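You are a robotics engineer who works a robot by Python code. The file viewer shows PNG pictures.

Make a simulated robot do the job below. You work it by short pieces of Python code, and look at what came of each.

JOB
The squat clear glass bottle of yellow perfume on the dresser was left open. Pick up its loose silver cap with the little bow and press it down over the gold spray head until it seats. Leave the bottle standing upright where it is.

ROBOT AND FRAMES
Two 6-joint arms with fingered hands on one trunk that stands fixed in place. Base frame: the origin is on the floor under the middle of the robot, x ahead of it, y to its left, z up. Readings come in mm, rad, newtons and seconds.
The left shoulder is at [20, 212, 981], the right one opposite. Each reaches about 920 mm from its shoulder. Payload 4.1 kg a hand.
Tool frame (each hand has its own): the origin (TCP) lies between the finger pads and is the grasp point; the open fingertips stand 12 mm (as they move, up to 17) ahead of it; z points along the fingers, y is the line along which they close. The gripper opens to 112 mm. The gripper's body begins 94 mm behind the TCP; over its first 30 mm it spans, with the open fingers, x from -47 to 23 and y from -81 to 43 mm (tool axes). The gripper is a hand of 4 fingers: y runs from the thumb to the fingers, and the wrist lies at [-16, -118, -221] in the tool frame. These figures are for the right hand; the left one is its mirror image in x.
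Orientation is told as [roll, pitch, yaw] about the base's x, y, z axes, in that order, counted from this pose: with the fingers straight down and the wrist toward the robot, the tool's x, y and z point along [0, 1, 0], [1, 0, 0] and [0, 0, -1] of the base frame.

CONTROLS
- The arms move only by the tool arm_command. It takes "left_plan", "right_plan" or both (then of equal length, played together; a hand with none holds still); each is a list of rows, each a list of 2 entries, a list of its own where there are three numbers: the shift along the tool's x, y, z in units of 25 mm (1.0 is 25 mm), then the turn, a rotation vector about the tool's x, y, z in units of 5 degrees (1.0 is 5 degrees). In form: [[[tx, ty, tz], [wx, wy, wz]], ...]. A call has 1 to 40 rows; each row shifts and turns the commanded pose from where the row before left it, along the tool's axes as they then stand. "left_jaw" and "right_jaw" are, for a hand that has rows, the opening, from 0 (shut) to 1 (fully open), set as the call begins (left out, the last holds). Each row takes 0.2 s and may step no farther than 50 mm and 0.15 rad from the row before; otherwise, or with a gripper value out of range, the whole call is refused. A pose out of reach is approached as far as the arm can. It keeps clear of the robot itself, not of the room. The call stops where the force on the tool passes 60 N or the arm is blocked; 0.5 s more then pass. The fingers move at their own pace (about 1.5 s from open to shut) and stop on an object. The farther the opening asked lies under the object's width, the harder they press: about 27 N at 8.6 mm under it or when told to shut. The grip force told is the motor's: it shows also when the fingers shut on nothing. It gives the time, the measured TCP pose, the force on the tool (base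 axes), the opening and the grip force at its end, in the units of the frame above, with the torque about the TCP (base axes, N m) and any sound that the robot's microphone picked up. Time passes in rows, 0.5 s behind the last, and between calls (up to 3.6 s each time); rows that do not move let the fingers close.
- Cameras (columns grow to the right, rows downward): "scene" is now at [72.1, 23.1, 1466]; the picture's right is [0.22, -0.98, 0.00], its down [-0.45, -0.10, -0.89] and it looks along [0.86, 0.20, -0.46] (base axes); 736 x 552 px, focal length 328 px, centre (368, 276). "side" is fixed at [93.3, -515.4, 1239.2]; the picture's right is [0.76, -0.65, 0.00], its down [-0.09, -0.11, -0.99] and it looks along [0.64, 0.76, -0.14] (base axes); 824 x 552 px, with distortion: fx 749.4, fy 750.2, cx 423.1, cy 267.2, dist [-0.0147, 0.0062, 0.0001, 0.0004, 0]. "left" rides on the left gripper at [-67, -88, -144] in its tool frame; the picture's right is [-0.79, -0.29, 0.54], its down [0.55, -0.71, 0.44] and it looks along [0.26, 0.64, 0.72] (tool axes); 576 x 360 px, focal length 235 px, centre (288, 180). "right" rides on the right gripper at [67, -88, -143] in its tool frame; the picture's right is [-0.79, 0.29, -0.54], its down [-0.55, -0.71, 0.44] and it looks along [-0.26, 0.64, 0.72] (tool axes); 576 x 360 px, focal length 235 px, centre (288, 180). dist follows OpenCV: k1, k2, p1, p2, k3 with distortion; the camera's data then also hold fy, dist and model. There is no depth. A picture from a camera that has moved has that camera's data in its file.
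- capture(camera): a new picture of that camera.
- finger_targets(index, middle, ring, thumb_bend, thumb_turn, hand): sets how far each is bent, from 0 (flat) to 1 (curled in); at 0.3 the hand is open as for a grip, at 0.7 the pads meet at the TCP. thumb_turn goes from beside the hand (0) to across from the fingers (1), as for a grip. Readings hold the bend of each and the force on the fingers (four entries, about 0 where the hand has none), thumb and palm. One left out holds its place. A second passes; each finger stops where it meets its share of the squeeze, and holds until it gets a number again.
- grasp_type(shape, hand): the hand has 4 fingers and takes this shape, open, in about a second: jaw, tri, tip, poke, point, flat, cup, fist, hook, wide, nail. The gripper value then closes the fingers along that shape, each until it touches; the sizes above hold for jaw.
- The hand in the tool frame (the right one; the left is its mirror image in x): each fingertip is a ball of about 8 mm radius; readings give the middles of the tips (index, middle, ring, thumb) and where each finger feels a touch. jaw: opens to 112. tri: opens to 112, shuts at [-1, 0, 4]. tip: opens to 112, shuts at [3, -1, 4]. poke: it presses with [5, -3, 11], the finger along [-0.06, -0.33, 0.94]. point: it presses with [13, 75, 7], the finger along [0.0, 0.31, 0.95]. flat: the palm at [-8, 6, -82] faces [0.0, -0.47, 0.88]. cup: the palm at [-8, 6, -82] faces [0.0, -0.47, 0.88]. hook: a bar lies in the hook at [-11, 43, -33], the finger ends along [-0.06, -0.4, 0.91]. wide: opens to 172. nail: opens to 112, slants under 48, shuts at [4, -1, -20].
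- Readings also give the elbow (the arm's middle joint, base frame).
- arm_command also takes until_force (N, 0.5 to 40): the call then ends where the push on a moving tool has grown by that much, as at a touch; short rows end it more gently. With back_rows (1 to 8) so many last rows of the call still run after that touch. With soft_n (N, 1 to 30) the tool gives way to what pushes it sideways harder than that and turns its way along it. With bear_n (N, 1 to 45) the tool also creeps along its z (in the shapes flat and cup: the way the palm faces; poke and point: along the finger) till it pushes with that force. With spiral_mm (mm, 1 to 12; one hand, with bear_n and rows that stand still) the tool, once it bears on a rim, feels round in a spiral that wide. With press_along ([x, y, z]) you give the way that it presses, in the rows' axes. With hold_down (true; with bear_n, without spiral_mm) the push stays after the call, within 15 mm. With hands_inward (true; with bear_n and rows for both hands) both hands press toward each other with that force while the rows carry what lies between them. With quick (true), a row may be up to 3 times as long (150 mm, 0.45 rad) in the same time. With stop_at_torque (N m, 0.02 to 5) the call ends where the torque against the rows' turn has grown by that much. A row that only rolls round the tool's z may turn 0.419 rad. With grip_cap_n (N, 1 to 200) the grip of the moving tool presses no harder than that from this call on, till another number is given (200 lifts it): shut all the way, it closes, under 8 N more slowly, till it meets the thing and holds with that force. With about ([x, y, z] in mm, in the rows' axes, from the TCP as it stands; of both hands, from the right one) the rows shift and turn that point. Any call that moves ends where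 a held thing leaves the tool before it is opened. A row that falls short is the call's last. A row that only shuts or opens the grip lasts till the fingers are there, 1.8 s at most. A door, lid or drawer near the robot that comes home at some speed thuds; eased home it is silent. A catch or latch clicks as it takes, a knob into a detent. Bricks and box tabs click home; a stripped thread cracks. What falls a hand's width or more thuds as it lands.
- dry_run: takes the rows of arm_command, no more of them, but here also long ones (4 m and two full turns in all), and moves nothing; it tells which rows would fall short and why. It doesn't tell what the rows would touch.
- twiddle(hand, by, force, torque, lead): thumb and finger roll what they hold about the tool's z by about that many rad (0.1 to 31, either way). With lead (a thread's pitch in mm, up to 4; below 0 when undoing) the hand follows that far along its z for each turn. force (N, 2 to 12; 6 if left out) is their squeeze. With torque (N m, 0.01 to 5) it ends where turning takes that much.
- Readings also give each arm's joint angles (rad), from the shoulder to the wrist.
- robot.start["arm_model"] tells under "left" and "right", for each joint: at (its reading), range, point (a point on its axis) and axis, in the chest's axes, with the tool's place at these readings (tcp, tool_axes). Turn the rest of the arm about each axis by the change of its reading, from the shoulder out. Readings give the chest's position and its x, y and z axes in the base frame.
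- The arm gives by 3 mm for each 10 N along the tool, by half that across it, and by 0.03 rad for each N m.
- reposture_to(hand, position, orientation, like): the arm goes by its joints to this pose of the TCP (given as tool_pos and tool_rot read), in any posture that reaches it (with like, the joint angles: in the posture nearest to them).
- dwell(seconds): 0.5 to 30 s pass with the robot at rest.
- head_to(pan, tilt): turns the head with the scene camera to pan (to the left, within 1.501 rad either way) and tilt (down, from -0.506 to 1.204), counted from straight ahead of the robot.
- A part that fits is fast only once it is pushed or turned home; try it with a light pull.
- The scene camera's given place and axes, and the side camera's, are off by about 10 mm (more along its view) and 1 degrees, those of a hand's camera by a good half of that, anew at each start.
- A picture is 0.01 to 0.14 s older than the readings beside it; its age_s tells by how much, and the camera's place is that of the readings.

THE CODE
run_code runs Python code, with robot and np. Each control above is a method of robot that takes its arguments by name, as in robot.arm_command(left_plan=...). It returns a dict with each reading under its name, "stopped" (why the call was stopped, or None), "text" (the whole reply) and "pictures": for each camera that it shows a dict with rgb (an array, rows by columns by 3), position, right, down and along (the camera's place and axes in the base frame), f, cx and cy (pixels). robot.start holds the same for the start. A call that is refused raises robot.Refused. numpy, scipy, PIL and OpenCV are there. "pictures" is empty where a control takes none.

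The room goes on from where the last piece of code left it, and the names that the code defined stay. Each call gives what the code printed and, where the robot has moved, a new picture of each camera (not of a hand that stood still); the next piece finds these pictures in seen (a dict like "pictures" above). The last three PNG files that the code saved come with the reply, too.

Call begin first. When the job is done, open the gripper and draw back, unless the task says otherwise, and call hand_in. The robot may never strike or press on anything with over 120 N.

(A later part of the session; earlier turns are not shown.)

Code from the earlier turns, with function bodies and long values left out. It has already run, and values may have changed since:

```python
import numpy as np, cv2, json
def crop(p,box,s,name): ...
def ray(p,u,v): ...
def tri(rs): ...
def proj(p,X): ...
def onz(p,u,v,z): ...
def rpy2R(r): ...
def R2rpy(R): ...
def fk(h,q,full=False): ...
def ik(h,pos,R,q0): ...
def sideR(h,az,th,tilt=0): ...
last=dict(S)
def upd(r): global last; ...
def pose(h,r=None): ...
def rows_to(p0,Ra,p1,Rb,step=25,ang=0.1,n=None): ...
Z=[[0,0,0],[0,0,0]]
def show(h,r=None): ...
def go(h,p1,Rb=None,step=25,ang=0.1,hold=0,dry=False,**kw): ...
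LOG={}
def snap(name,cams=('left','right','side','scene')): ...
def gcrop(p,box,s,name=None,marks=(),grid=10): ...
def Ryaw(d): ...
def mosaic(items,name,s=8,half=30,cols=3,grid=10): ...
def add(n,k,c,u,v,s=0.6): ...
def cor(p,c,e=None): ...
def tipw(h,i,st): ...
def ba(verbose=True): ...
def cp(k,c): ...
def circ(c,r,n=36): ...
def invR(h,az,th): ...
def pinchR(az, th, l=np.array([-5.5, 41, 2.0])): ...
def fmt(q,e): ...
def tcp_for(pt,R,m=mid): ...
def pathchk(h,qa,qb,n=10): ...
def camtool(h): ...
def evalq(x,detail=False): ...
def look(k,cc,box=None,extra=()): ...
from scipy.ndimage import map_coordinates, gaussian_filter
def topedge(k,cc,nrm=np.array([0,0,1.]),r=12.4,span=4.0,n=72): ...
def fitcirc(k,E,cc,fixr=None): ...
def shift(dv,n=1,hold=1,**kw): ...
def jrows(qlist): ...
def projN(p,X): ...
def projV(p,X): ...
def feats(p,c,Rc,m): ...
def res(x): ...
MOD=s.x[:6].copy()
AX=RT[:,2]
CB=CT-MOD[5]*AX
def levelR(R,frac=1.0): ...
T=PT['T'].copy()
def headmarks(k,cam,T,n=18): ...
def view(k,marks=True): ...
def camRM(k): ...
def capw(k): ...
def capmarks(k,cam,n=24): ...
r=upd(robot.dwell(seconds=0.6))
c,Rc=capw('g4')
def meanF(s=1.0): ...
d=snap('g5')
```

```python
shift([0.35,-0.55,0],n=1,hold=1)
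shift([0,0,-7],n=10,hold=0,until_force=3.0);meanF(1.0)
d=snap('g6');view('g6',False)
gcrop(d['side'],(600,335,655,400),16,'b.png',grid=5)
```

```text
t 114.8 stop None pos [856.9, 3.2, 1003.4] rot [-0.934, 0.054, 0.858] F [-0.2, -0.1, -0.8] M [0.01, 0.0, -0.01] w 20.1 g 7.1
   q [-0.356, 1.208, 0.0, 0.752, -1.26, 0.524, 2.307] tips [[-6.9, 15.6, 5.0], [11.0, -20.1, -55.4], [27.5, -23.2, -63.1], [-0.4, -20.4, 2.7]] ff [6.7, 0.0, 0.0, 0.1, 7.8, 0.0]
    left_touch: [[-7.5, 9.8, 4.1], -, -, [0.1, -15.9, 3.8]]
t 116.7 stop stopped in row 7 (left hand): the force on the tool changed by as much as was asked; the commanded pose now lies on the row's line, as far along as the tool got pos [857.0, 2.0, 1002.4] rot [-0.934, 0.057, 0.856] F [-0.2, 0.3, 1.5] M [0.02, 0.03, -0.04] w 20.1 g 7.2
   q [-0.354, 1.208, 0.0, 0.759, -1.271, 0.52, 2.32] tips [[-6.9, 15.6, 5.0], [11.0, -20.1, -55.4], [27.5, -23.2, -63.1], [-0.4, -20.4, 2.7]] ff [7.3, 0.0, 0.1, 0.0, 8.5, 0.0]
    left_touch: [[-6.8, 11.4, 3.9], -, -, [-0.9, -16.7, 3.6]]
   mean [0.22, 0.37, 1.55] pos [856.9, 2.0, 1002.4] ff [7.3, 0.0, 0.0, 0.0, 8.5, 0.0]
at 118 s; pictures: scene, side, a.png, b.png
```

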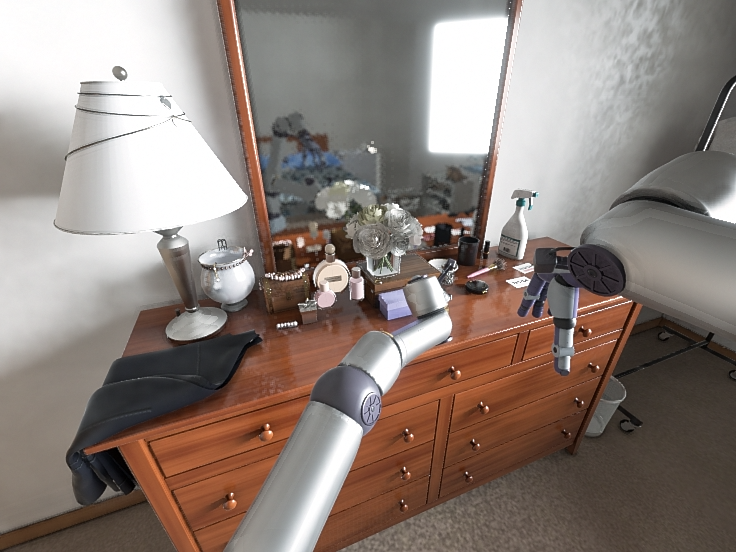

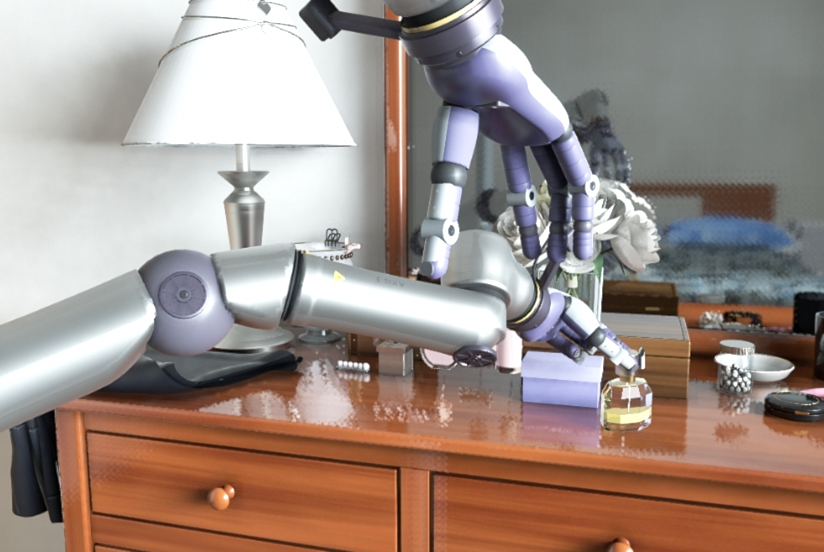

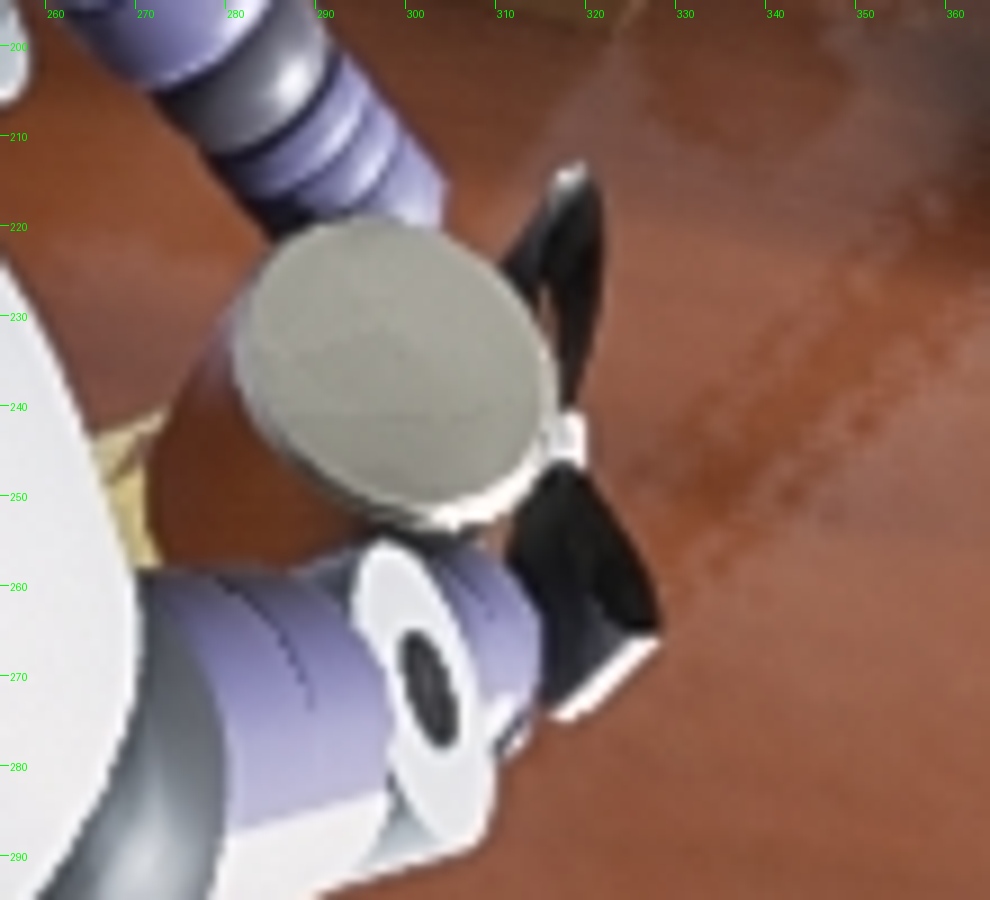

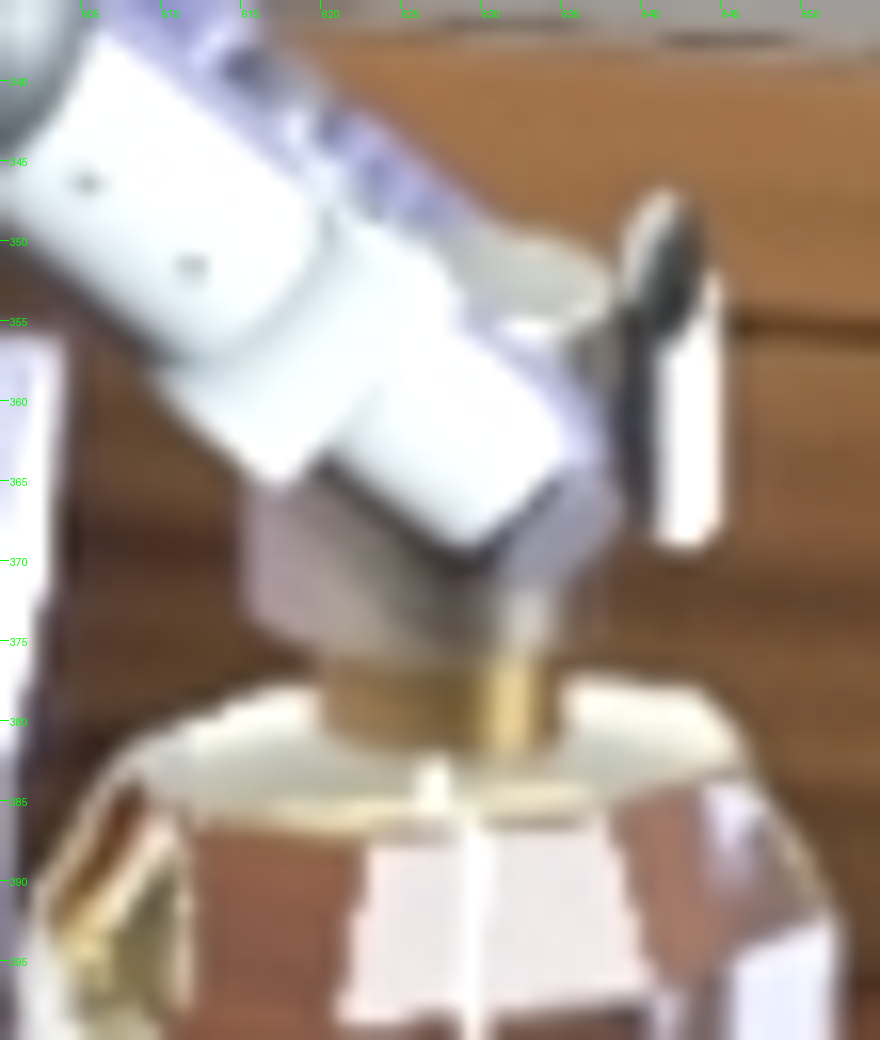

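```python
def edges(k):
    im=LOG[k]['side']['rgb'].astype(float)
    def e(v0,v1,u0,u1,ch,sg):
        prof=im[v0:v1,:,ch].mean(0);t=np.arange(u0,u1,.02);val=map_coordinates(prof,[t-.5],order=3);g=sg*np.gradient(val);return t[np.argmax(g)]
    return e
RS=np.array([0.56,-0.83,0]);DS=np.array([0.83,0.56,0])
shift(np.array([0,0,3.0])+1.0*RS,n=3,hold=1)
d=snap('g7');e=edges('g7');print('cap left',e(366,370,612,619,2,1),'collar',e(378,380,617,622,2,-1),e(378,380,632,638,2,1))
shift([0,0,-9],n=12,hold=0,until_force=3.5);meanF(1.0)
d=snap('g8');view('g8',False);e=edges('g8');print('cap left',e(368,372,612,619,2,1),'collar',e(378,380,617,622,2,-1),e(378,380,632,638,2,1))
e=edges('g6');print('g6 cap left',e(368,372,612,619,2,1),'collar',e(378,380,617,622,2,-1),e(378,380,632,638,2,1))
gcrop(d['side'],(600,335,655,400),16,'b.png',grid=5)
```

```text
t 118.6 stop None pos [858.3, -0.0, 1002.9] rot [-0.933, 0.054, 0.856] F [-0.7, 0.9, -0.3] M [-0.04, 0.01, -0.02] w 20.1 g 6.4
   q [-0.36, 1.22, 0.0, 0.726, -1.236, 0.531, 2.281] tips [[-6.9, 15.6, 5.0], [11.0, -20.1, -55.4], [27.5, -23.2, -63.1], [-0.4, -20.4, 2.7]] ff [6.9, 0.0, 0.0, 0.0, 7.9, 0.0]
    left_touch: [[-7.1, 11.7, 4.3], -, -, [-0.6, -16.7, 3.4]]
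cap left 616.7399999999957 collar 619.8999999999974 635.1599999999971
t 121.0 stop stopped in row 10 (left hand): the force on the tool changed by as much as was asked; the commanded pose now lies on the row's line, as far along as the tool got pos [859.4, 2.1, 1001.1] rot [-0.935, 0.054, 0.857] F [-0.2, 0.5, 1.9] M [-0.03, 0.01, -0.01] w 20.1 g 6.9
   q [-0.354, 1.213, 0.0, 0.749, -1.262, 0.522, 2.309] tips [[-6.9, 15.6, 5.0], [11.0, -20.1, -55.4], [27.5, -23.2, -63.1], [-0.6, -21.6, 2.8]] ff [7.2, 0.0, 0.0, 0.0, 8.6, 0.0]
    left_touch: [[-7.1, 11.1, 4.1], -, -, [-1.6, -16.3, 3.2]]
   mean [-0.66, 0.35, 0.56] pos [858.5, 0.4, 1001.3] ff [6.7, 0.1, 0.0, 0.0, 8.5, 0.0]
cap left 616.7599999999957 collar 620.339999999997 635.8399999999965
g6 cap left 615.1999999999971 collar 619.9199999999973 635.2199999999971
at 122 s; pictures: scene, side, a.png, b.png
```

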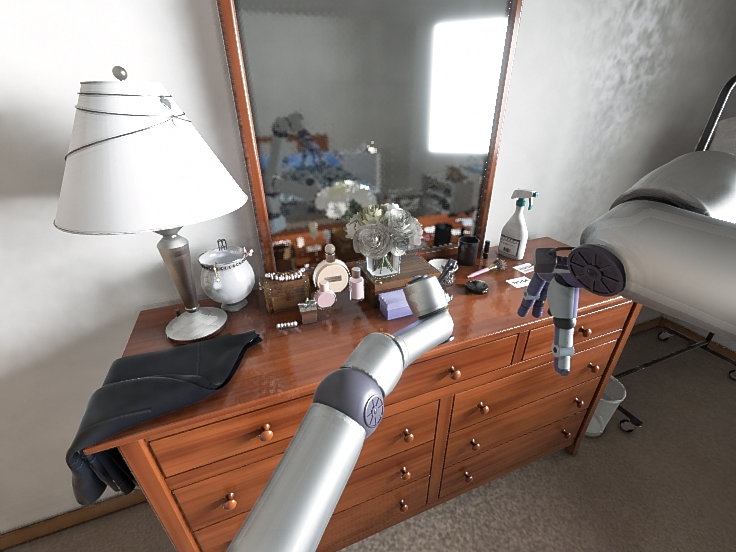

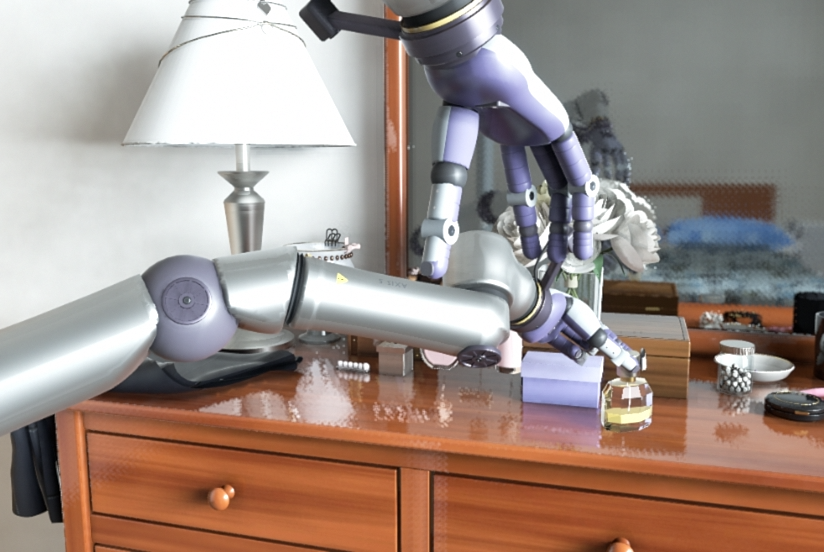

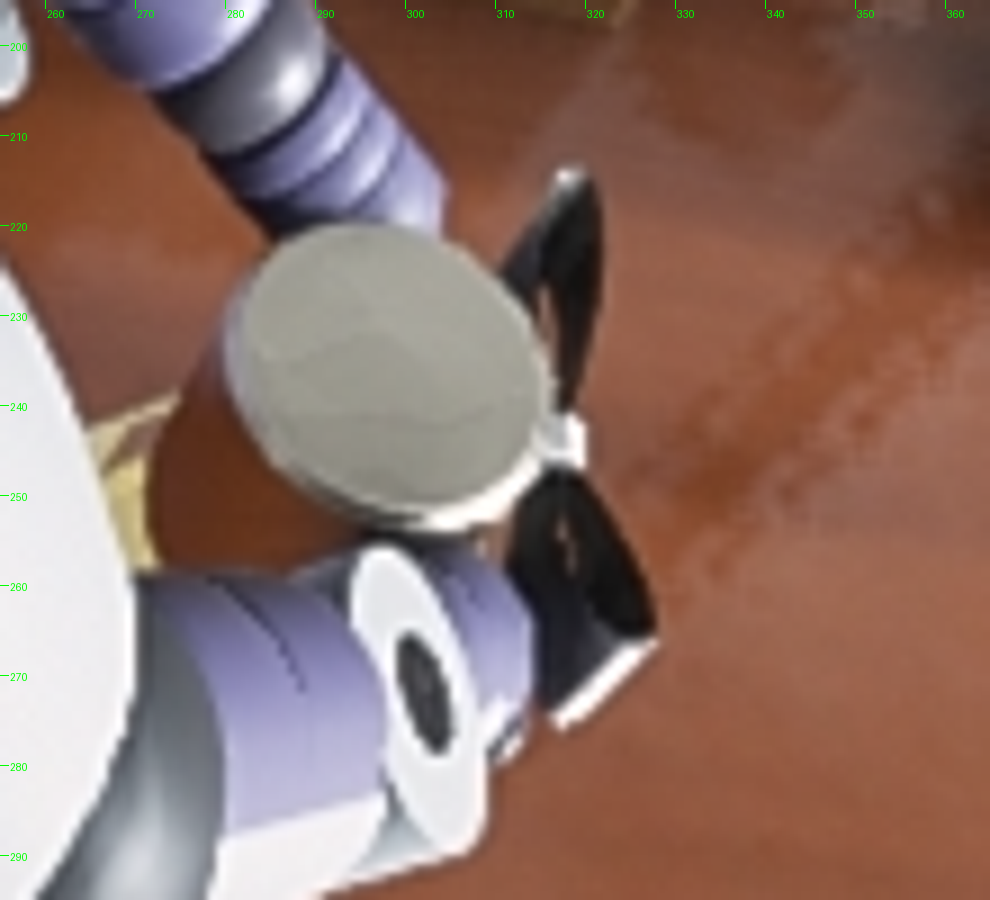

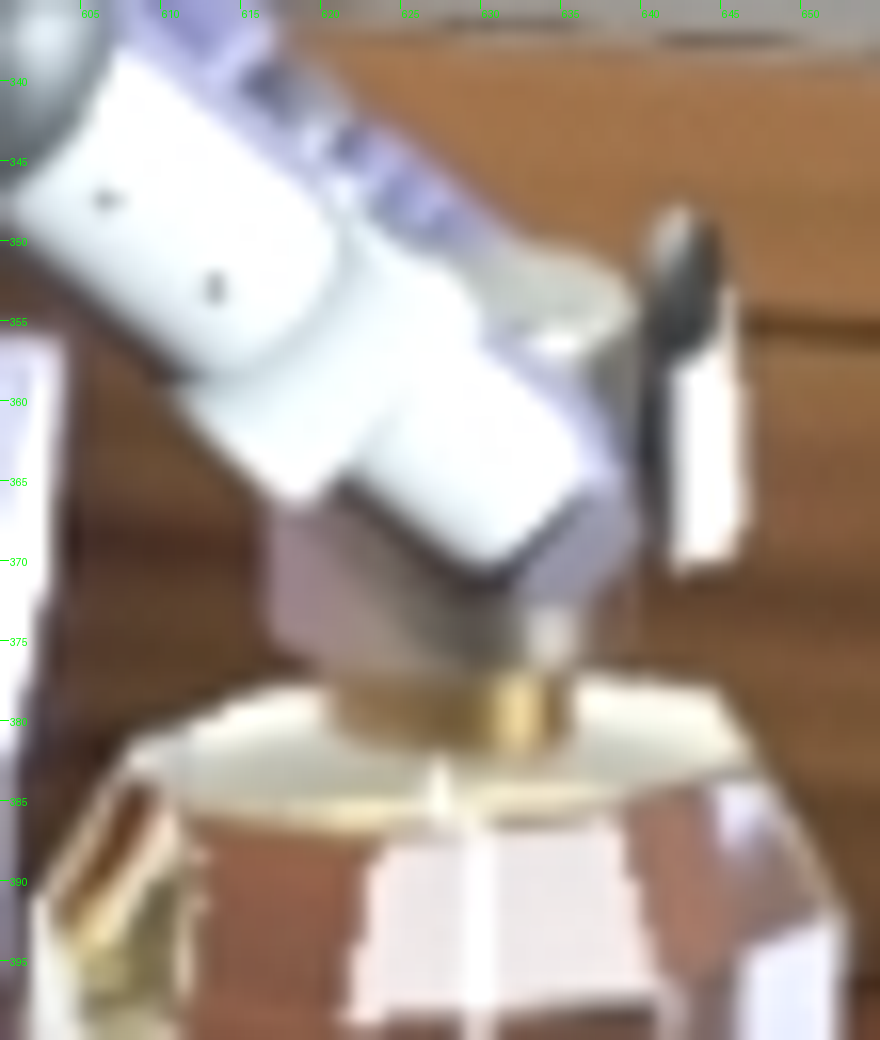

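```python
def status(k):
    d=snap(k,('left','side'));e=edges(k);print(k,'cap left',round(e(370,374,612,620,2,1),2),'bottle L/R',round(e(400,412,597,604,2,-1),2),round(e(396,404,648,657,2,-1),2))
    gcrop(d['side'],(595,338,660,440),10,'b.png',grid=5);gcrop(d['left'],(255,195,365,295),8,'a.png')
shift([-0.6,0.3,-7],n=10,hold=0,until_force=5);meanF(1.0)
status('g9')
```

```text
t 124.4 stop None pos [858.9, 0.9, 994.9] rot [-0.935, 0.054, 0.858] F [-0.3, 0.4, 1.9] M [-0.01, -0.05, -0.01] w 20.1 g 6.7
   q [-0.349, 1.213, 0.0, 0.777, -1.307, 0.508, 2.36] tips [[-6.9, 15.6, 5.0], [11.0, -20.1, -55.4], [27.5, -23.2, -63.1], [-0.4, -20.5, 3.4]] ff [7.1, 0.0, 0.1, 0.1, 8.0, 0.0]
    left_touch: [[-7.7, 11.7, 4.4], -, -, [1.0, -16.5, 4.3]]
   mean [0.4, 0.17, 0.97] pos [858.8, 0.9, 994.8] ff [7.1, 0.1, 0.1, 0.0, 7.9, 0.1]
g9 cap left 616.0 bottle L/R 599.5 652.26
at 125 s; pictures: scene, left, side, b.png, a.png
```

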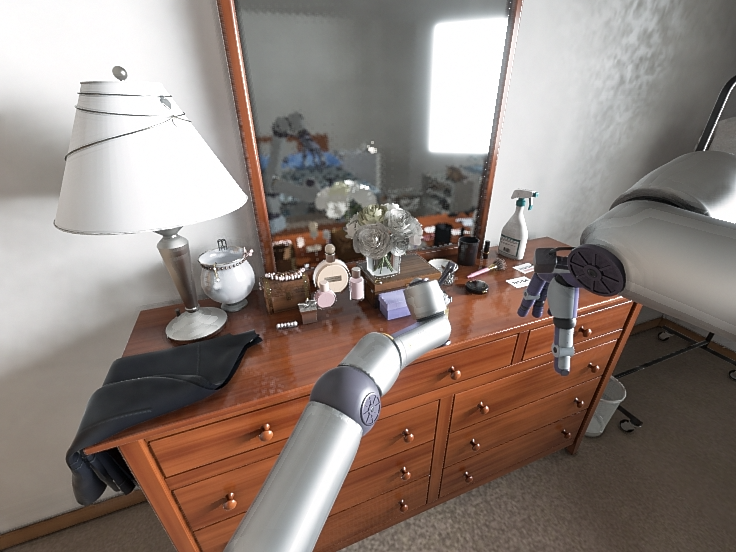

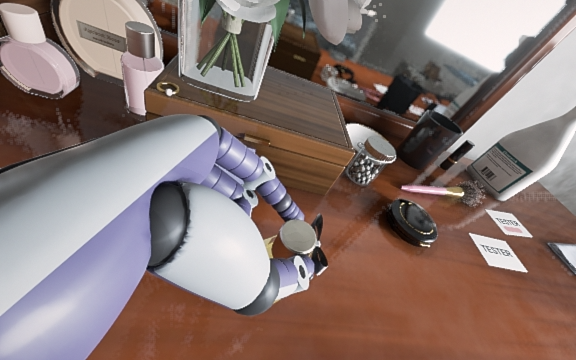

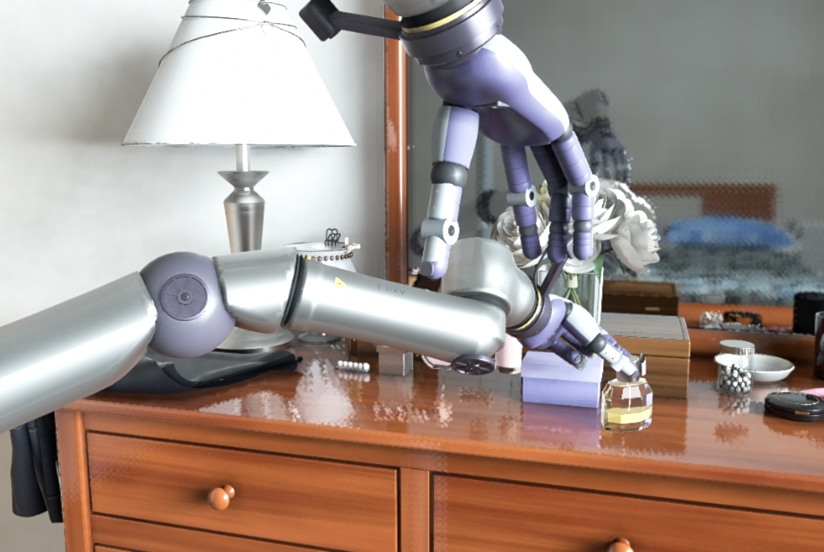

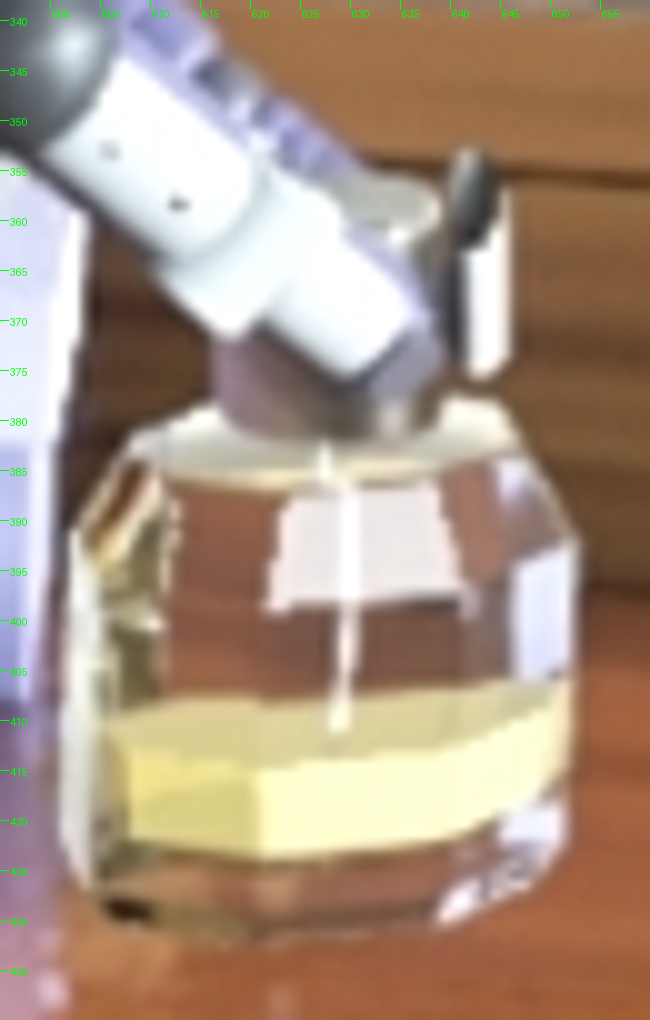

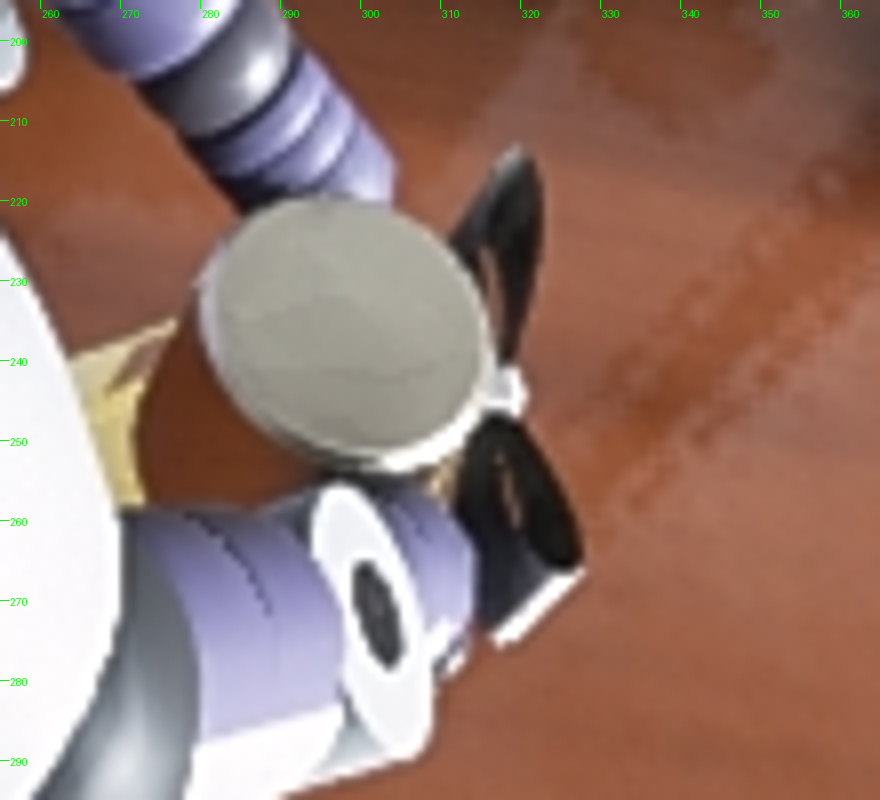

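```python
p0,Ra=pose('left');a=Ra@AX;v=np.cross(a,[0,0,1]);v=v/np.linalg.norm(v)*np.radians(1.5)
rows=[[[0,0,0],(np.degrees(Ra.T@v)/5/3).tolist()]]*3+[Z]
r=upd(robot.arm_command(left_plan=rows,about=(CB+6*AX).tolist()));show('left')
shift([0,0,-7],n=12,hold=0,until_force=8);print(last['text']);meanF(1.0)
status('g10')
```

```text
t 126.2 stop None pos [858.7, 1.3, 994.8] rot [-0.911, 0.06, 0.857] F [1.0, -0.8, 0.0] M [0.02, 0.0, 0.02] w 20.1 g 6.9
   q [-0.363, 1.246, 0.0, 0.679, -1.175, 0.557, 2.208] tips [[-6.9, 15.6, 5.0], [11.0, -20.1, -55.4], [27.5, -23.2, -63.1], [-0.4, -20.5, 3.4]] ff [7.1, 0.0, 0.0, 0.0, 7.6, 0.0]
    left_touch: [[-7.2, 10.7, 4.8], -, -, [-0.1, -16.7, 4.1]]
t 128.9 stop None pos [858.7, 0.5, 991.1] rot [-0.915, 0.062, 0.859] F [0.3, 1.1, 7.4] M [-0.02, -0.01, 0.03] w 20.2 g 6.8
   q [-0.36, 1.244, 0.0, 0.693, -1.19, 0.548, 2.231] tips [[-6.9, 15.6, 5.0], [11.0, -20.1, -55.4], [27.5, -23.2, -63.1], [-2.1, -21.6, 2.6]] ff [7.8, 0.0, 0.1, 0.0, 10.7, 0.0]
    left_touch: [[-7.1, 11.0, 6.2], -, -, [-1.7, -16.9, 4.2]]
time_s: 128.9
left_tool_pos: [858.7, 0.5, 991.1]
left_tool_rot: [-0.915, 0.062, 0.859]
left_contact_force: [0.3, 1.1, 7.4]
left_moment: [-0.02, -0.01, 0.03]
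left_gripper_width: 20.2
left_grip_force: 6.8
left_shape: tip
left_bend: [0.64, 1.0, 1.0, 0.61, 1.0]
left_finger forces: [7.8, 0.0, 0.1, 0.0, 10.7, 0.0]
left_fingertips: [[-6.9, 15.6, 5.0], [11.0, -20.1, -55.4], [27.5, -23.2, -63.1], [-2.1, -21.6, 2.6]]
left_touch: [[-7.1, 11.0, 6.2], -, -, [-1.7, -16.9, 4.2]]
left_joint angles: [-0.36, 1.244, 0.0, 0.693, -1.19, 0.548, 2.231]
left_elbow: [362.2, 120.5, 1104.2]
right_tool_pos: [483.4, -138.3, 1174.9]
right_tool_rot: [0.001, -0.003, 0.091]
right_contact_force: [0.3, -0.5, -0.4]
right_moment: [0.0, -0.01, 0.01]
right_gripper_width: 111.7
right_grip_force: 0.0
right_shape: jaw
right_bend: [0.3, 0.3, 0.3, 0.3, 0.97]
right_finger forces: [0.1, 0.0, 0.0, 0.0, 0.0, 0.0]
right_fingertips: [[12.4, 62.7, 4.8], [-10.4, 64.3, 4.2], [-33.7, 63.7, 0.1], [0.7, -64.0, 1.7]]
right_joint angles: [-0.618, 0.173, 0.0, 1.607, -0.661, 1.031, 0.66]
right_elbow: [100.4, -284.3, 1337.3]
left joints allow a turn about the tool's z of: [0.0, 0.0]
chest position: [-0.2, -0.0, 980.1]
chest axes: [[1.0, -0.0001, 0.0002], [0.0001, 1.0, 0.0], [-0.0002, 0.0, 1.0]]
head pan, tilt: [0.223, 0.482]
   mean [0.16, 0.2, 7.13] pos [858.7, 0.6, 991.1] ff [7.7, 0.0, 0.0, 0.0, 10.5, 0.0]
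g10 cap left 616.02 bottle L/R 598.98 652.14
at 130 s; pictures: scene, side, b.png, a.png
```

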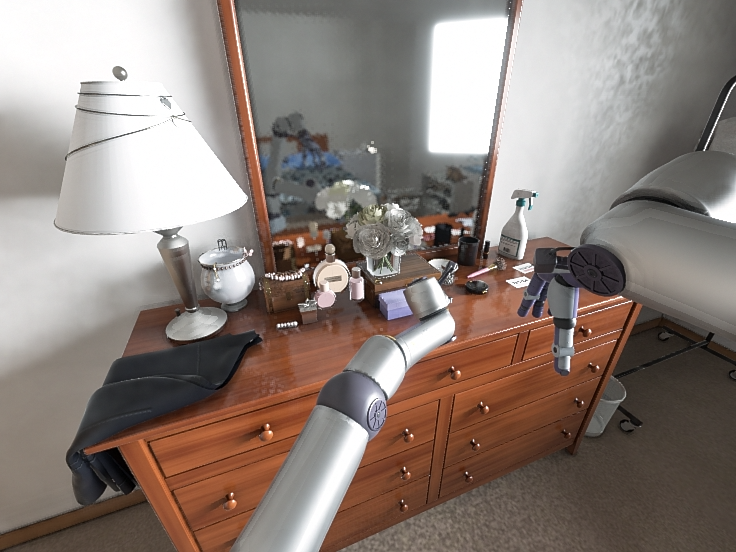

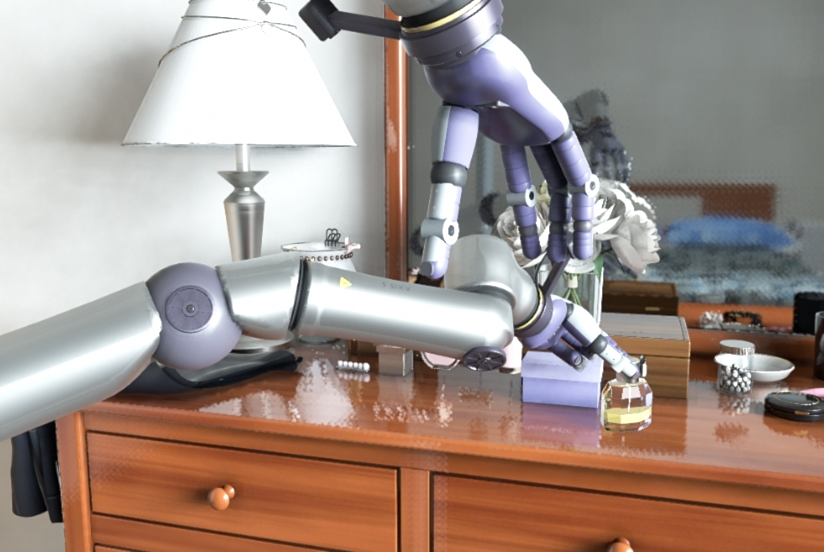

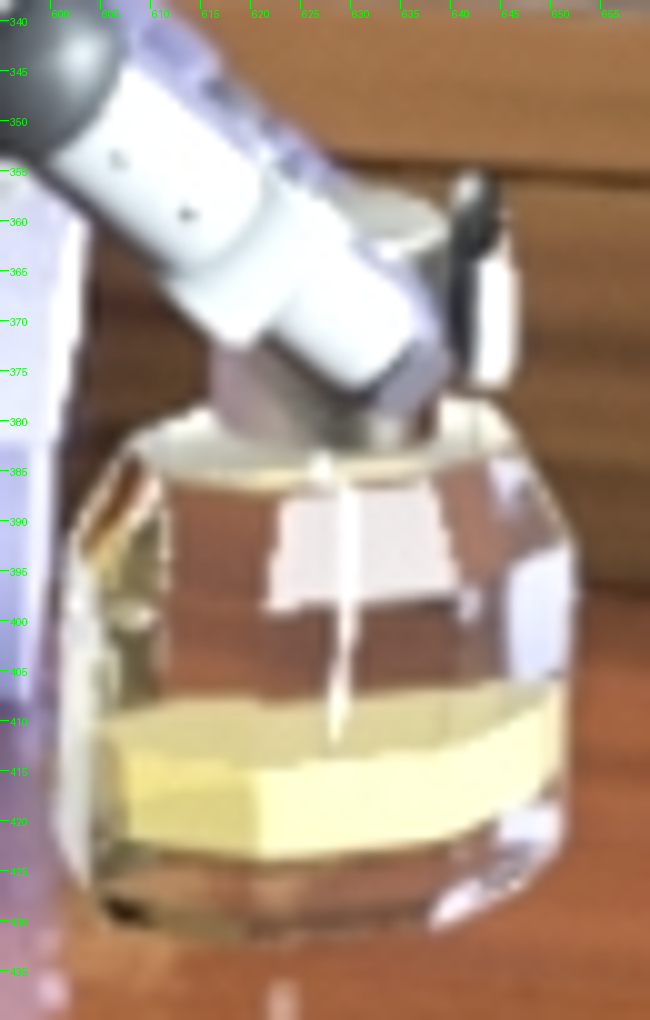

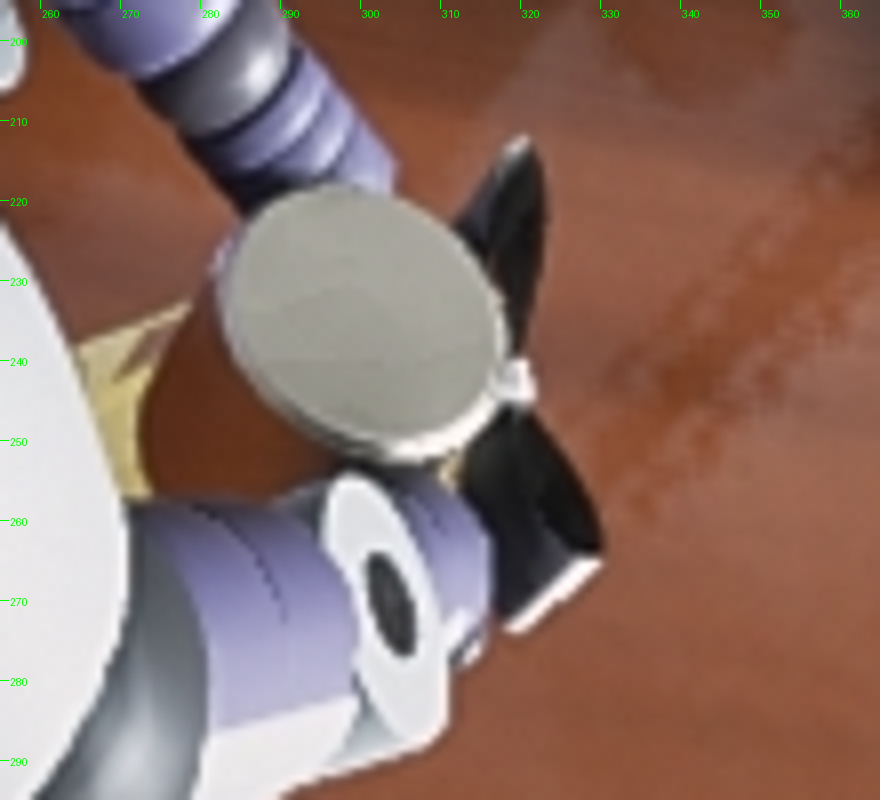

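```python
def extra(r):
    for l in r['text'].split('\n'):
        if not l.startswith(('left_','right_','chest','head','time_s','left joints')): print('   >>',l)
r=upd(robot.arm_command(left_plan=[Z]*5,left_jaw=0.0,grip_cap_n=14));show('left');extra(r)
r=shift([0,0,-7],n=12,hold=0,until_force=7.5);extra(r);extra(meanF(1.0))
status('g11')
```

```text
t 131.0 stop None pos [858.6, 0.3, 991.3] rot [-0.915, 0.062, 0.858] F [0.2, -0.2, 8.1] M [-0.11, 0.04, 0.06] w 19.2 g 14.4
   q [-0.36, 1.244, 0.0, 0.693, -1.189, 0.548, 2.231] tips [[-6.3, 14.4, 5.2], [11.1, -19.8, -54.2], [27.5, -23.2, -63.1], [-0.5, -21.6, 2.8]] ff [13.7, 0.0, 0.1, 0.0, 15.3, 0.0]
    left_touch: [[-6.6, 10.7, 4.3], -, -, [-0.2, -15.2, 4.2]]
t 134.1 stop stopped in row 12 (left hand): the force on the tool changed by as much as was asked; the commanded pose now lies on the row's line, as far along as the tool got pos [858.0, 0.3, 992.4] rot [-0.92, 0.06, 0.857] F [1.4, -1.4, 4.3] M [-0.08, 0.08, 0.03] w 18.7 g 14.0
   q [-0.358, 1.229, 0.0, 0.73, -1.232, 0.534, 2.279] tips [[-7.3, 15.7, 4.8], [11.1, -19.8, -54.2], [27.5, -23.2, -63.1], [0.6, -21.0, 3.1]] ff [13.1, 0.0, 0.0, 0.1, 14.4, 0.0]
    left_touch: [[-7.4, 10.6, 4.7], -, -, [0.2, -16.1, 3.7]]
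    heard: snap
   >> heard: snap
   >> stopped in row 12 (left hand): the force on the tool changed by as much as was asked; the commanded pose now lies on the row's line, as far along as the tool got
   mean [1.33, -0.88, 4.34] pos [857.9, 0.2, 992.3] ff [13.1, 0.1, 0.0, 0.1, 14.3, 0.0]
g11 cap left 615.84 bottle L/R 603.98 652.28
at 135 s; pictures: scene, side, b.png, a.png
```

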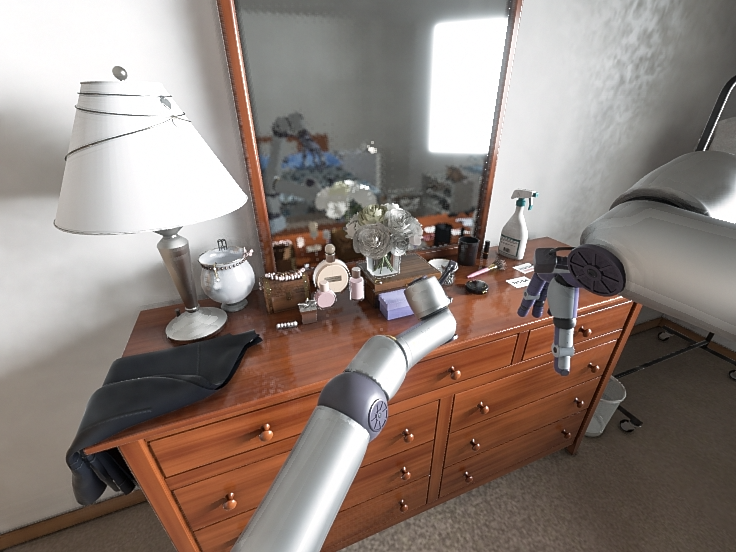

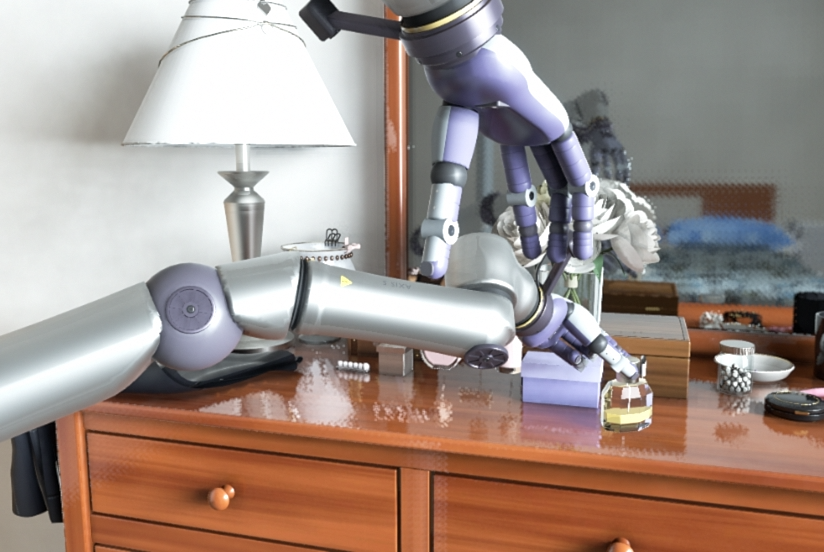

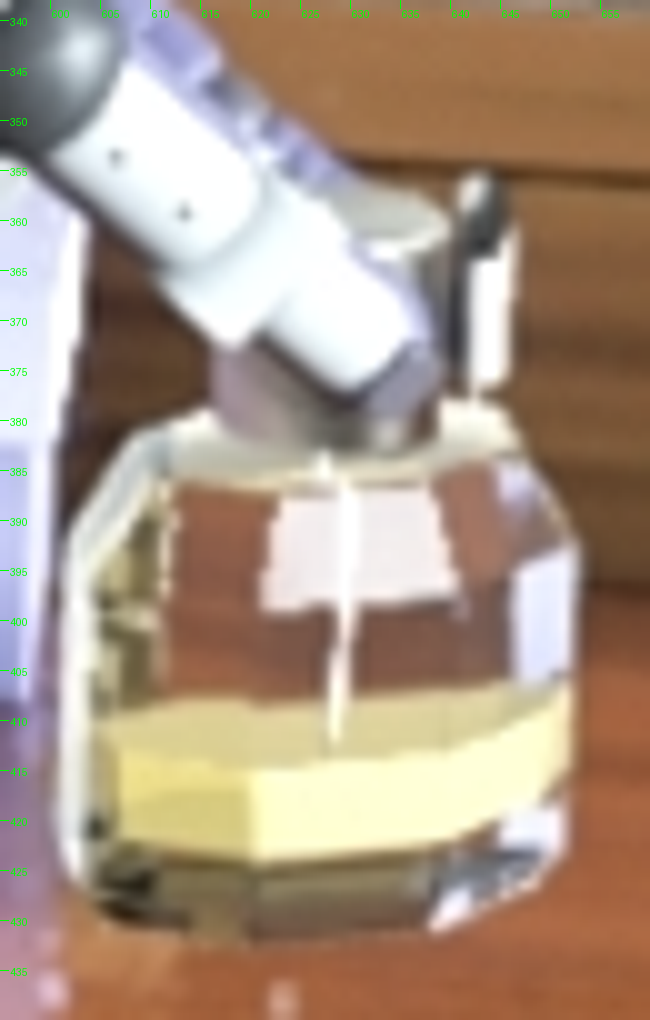

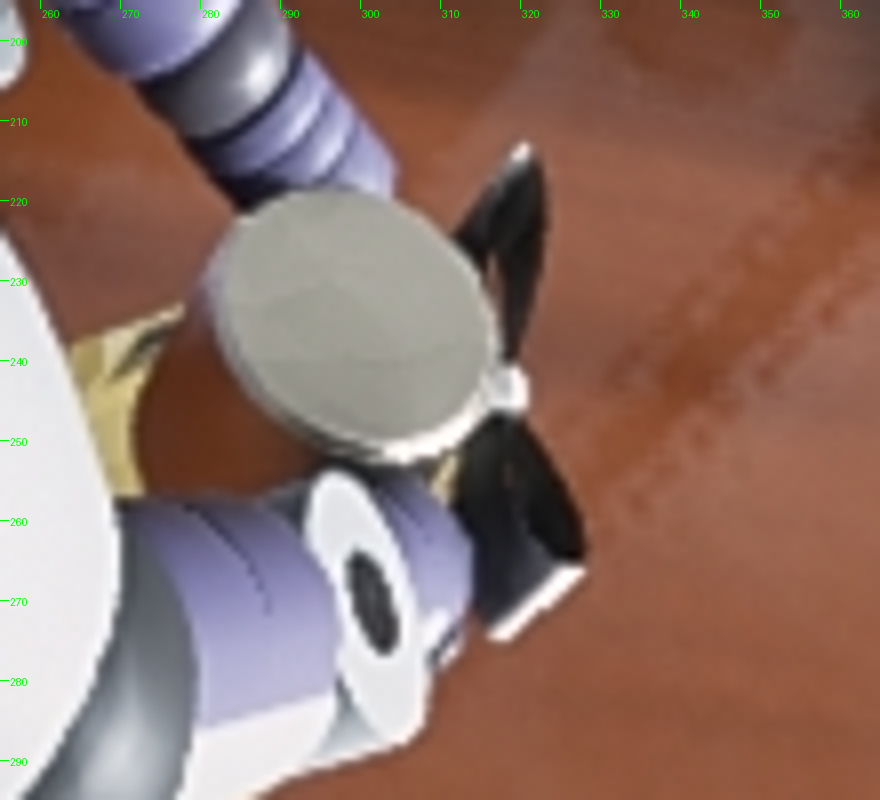

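```python
r=shift([0.3,-0.2,1.5],n=2,hold=1);extra(r)
r=upd(robot.arm_command(left_plan=[Z]*6,left_jaw=0.45));show('left');extra(r)
status('h1')
hd2=np.array([np.cos(np.radians(-46)),np.sin(np.radians(-46)),0])
r=shift(-22*hd2+[0,0,26],n=8,hold=0,until_force=3);extra(r)
r=shift([-20,5,25],n=4,hold=1);extra(r)
d=snap('h2')
gcrop(d['side'],(590,335,665,440),10,'b.png',grid=5)
p=cp('h2','left');u,v=proj(p,T);gcrop(p,(u-50,v-45,u+50,v+65),8,'a.png')
```

```text
t 135.7 stop None pos [858.3, 0.1, 992.4] rot [-0.91, 0.066, 0.86] F [0.2, -0.6, 2.9] M [-0.05, 0.06, 0.03] w 18.6 g 13.7
   q [-0.365, 1.255, 0.0, 0.66, -1.148, 0.564, 2.189] tips [[-7.0, 14.9, 5.7], [11.1, -19.8, -54.2], [27.5, -23.2, -63.1], [0.3, -21.5, 3.1]] ff [13.1, 0.0, 0.0, 0.1, 15.6, 0.0]
    left_touch: [[-7.0, 9.8, 5.8], -, -, [-0.2, -15.9, 3.7]]
t 138.3 stop None pos [858.3, 0.6, 991.7] rot [-0.907, 0.063, 0.858] F [0.1, -0.2, 0.1] M [0.01, 0.02, 0.01] w 47.7 g 0.1
   q [-0.365, 1.257, 0.0, 0.658, -1.154, 0.565, 2.189] tips [[-9.3, 32.1, 5.2], [10.8, -16.3, -34.4], [27.8, -21.4, -44.7], [0.4, -33.5, 3.4]] ff [0.0, 0.1, 0.1, 0.0, 0.0, 0.0]
h1 cap left 616.0 bottle L/R 599.48 652.76
t 140.3 stop None pos [842.3, 14.8, 1016.9] rot [-0.907, 0.063, 0.858] F [0.4, -0.2, 0.3] M [-0.02, 0.0, -0.01] w 47.7 g 0.1
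   q [-0.353, 1.11, 0.0, 0.894, -1.29, 0.524, 2.342] tips [[-9.3, 32.1, 5.2], [10.8, -16.3, -34.4], [27.8, -21.4, -44.7], [0.4, -33.5, 3.4]] ff [0.0, 0.0, 0.1, 0.0, 0.0, 0.0]
t 141.6 stop None pos [823.2, 22.8, 1043.2] rot [-0.91, 0.063, 0.86] F [0.1, 0.0, 1.0] M [0.03, -0.04, -0.01] w 47.7 g 0.0
   q [-0.361, 1.0, 0.0, 1.042, -1.356, 0.522, 2.424] tips [[-9.3, 32.1, 5.2], [10.8, -16.3, -34.4], [27.8, -21.4, -44.7], [0.4, -33.5, 3.4]] ff [0.0, 0.0, 0.0, 0.0, 0.1, 0.0]
at 142 s; pictures: scene, left, side, b.png, a.png
```

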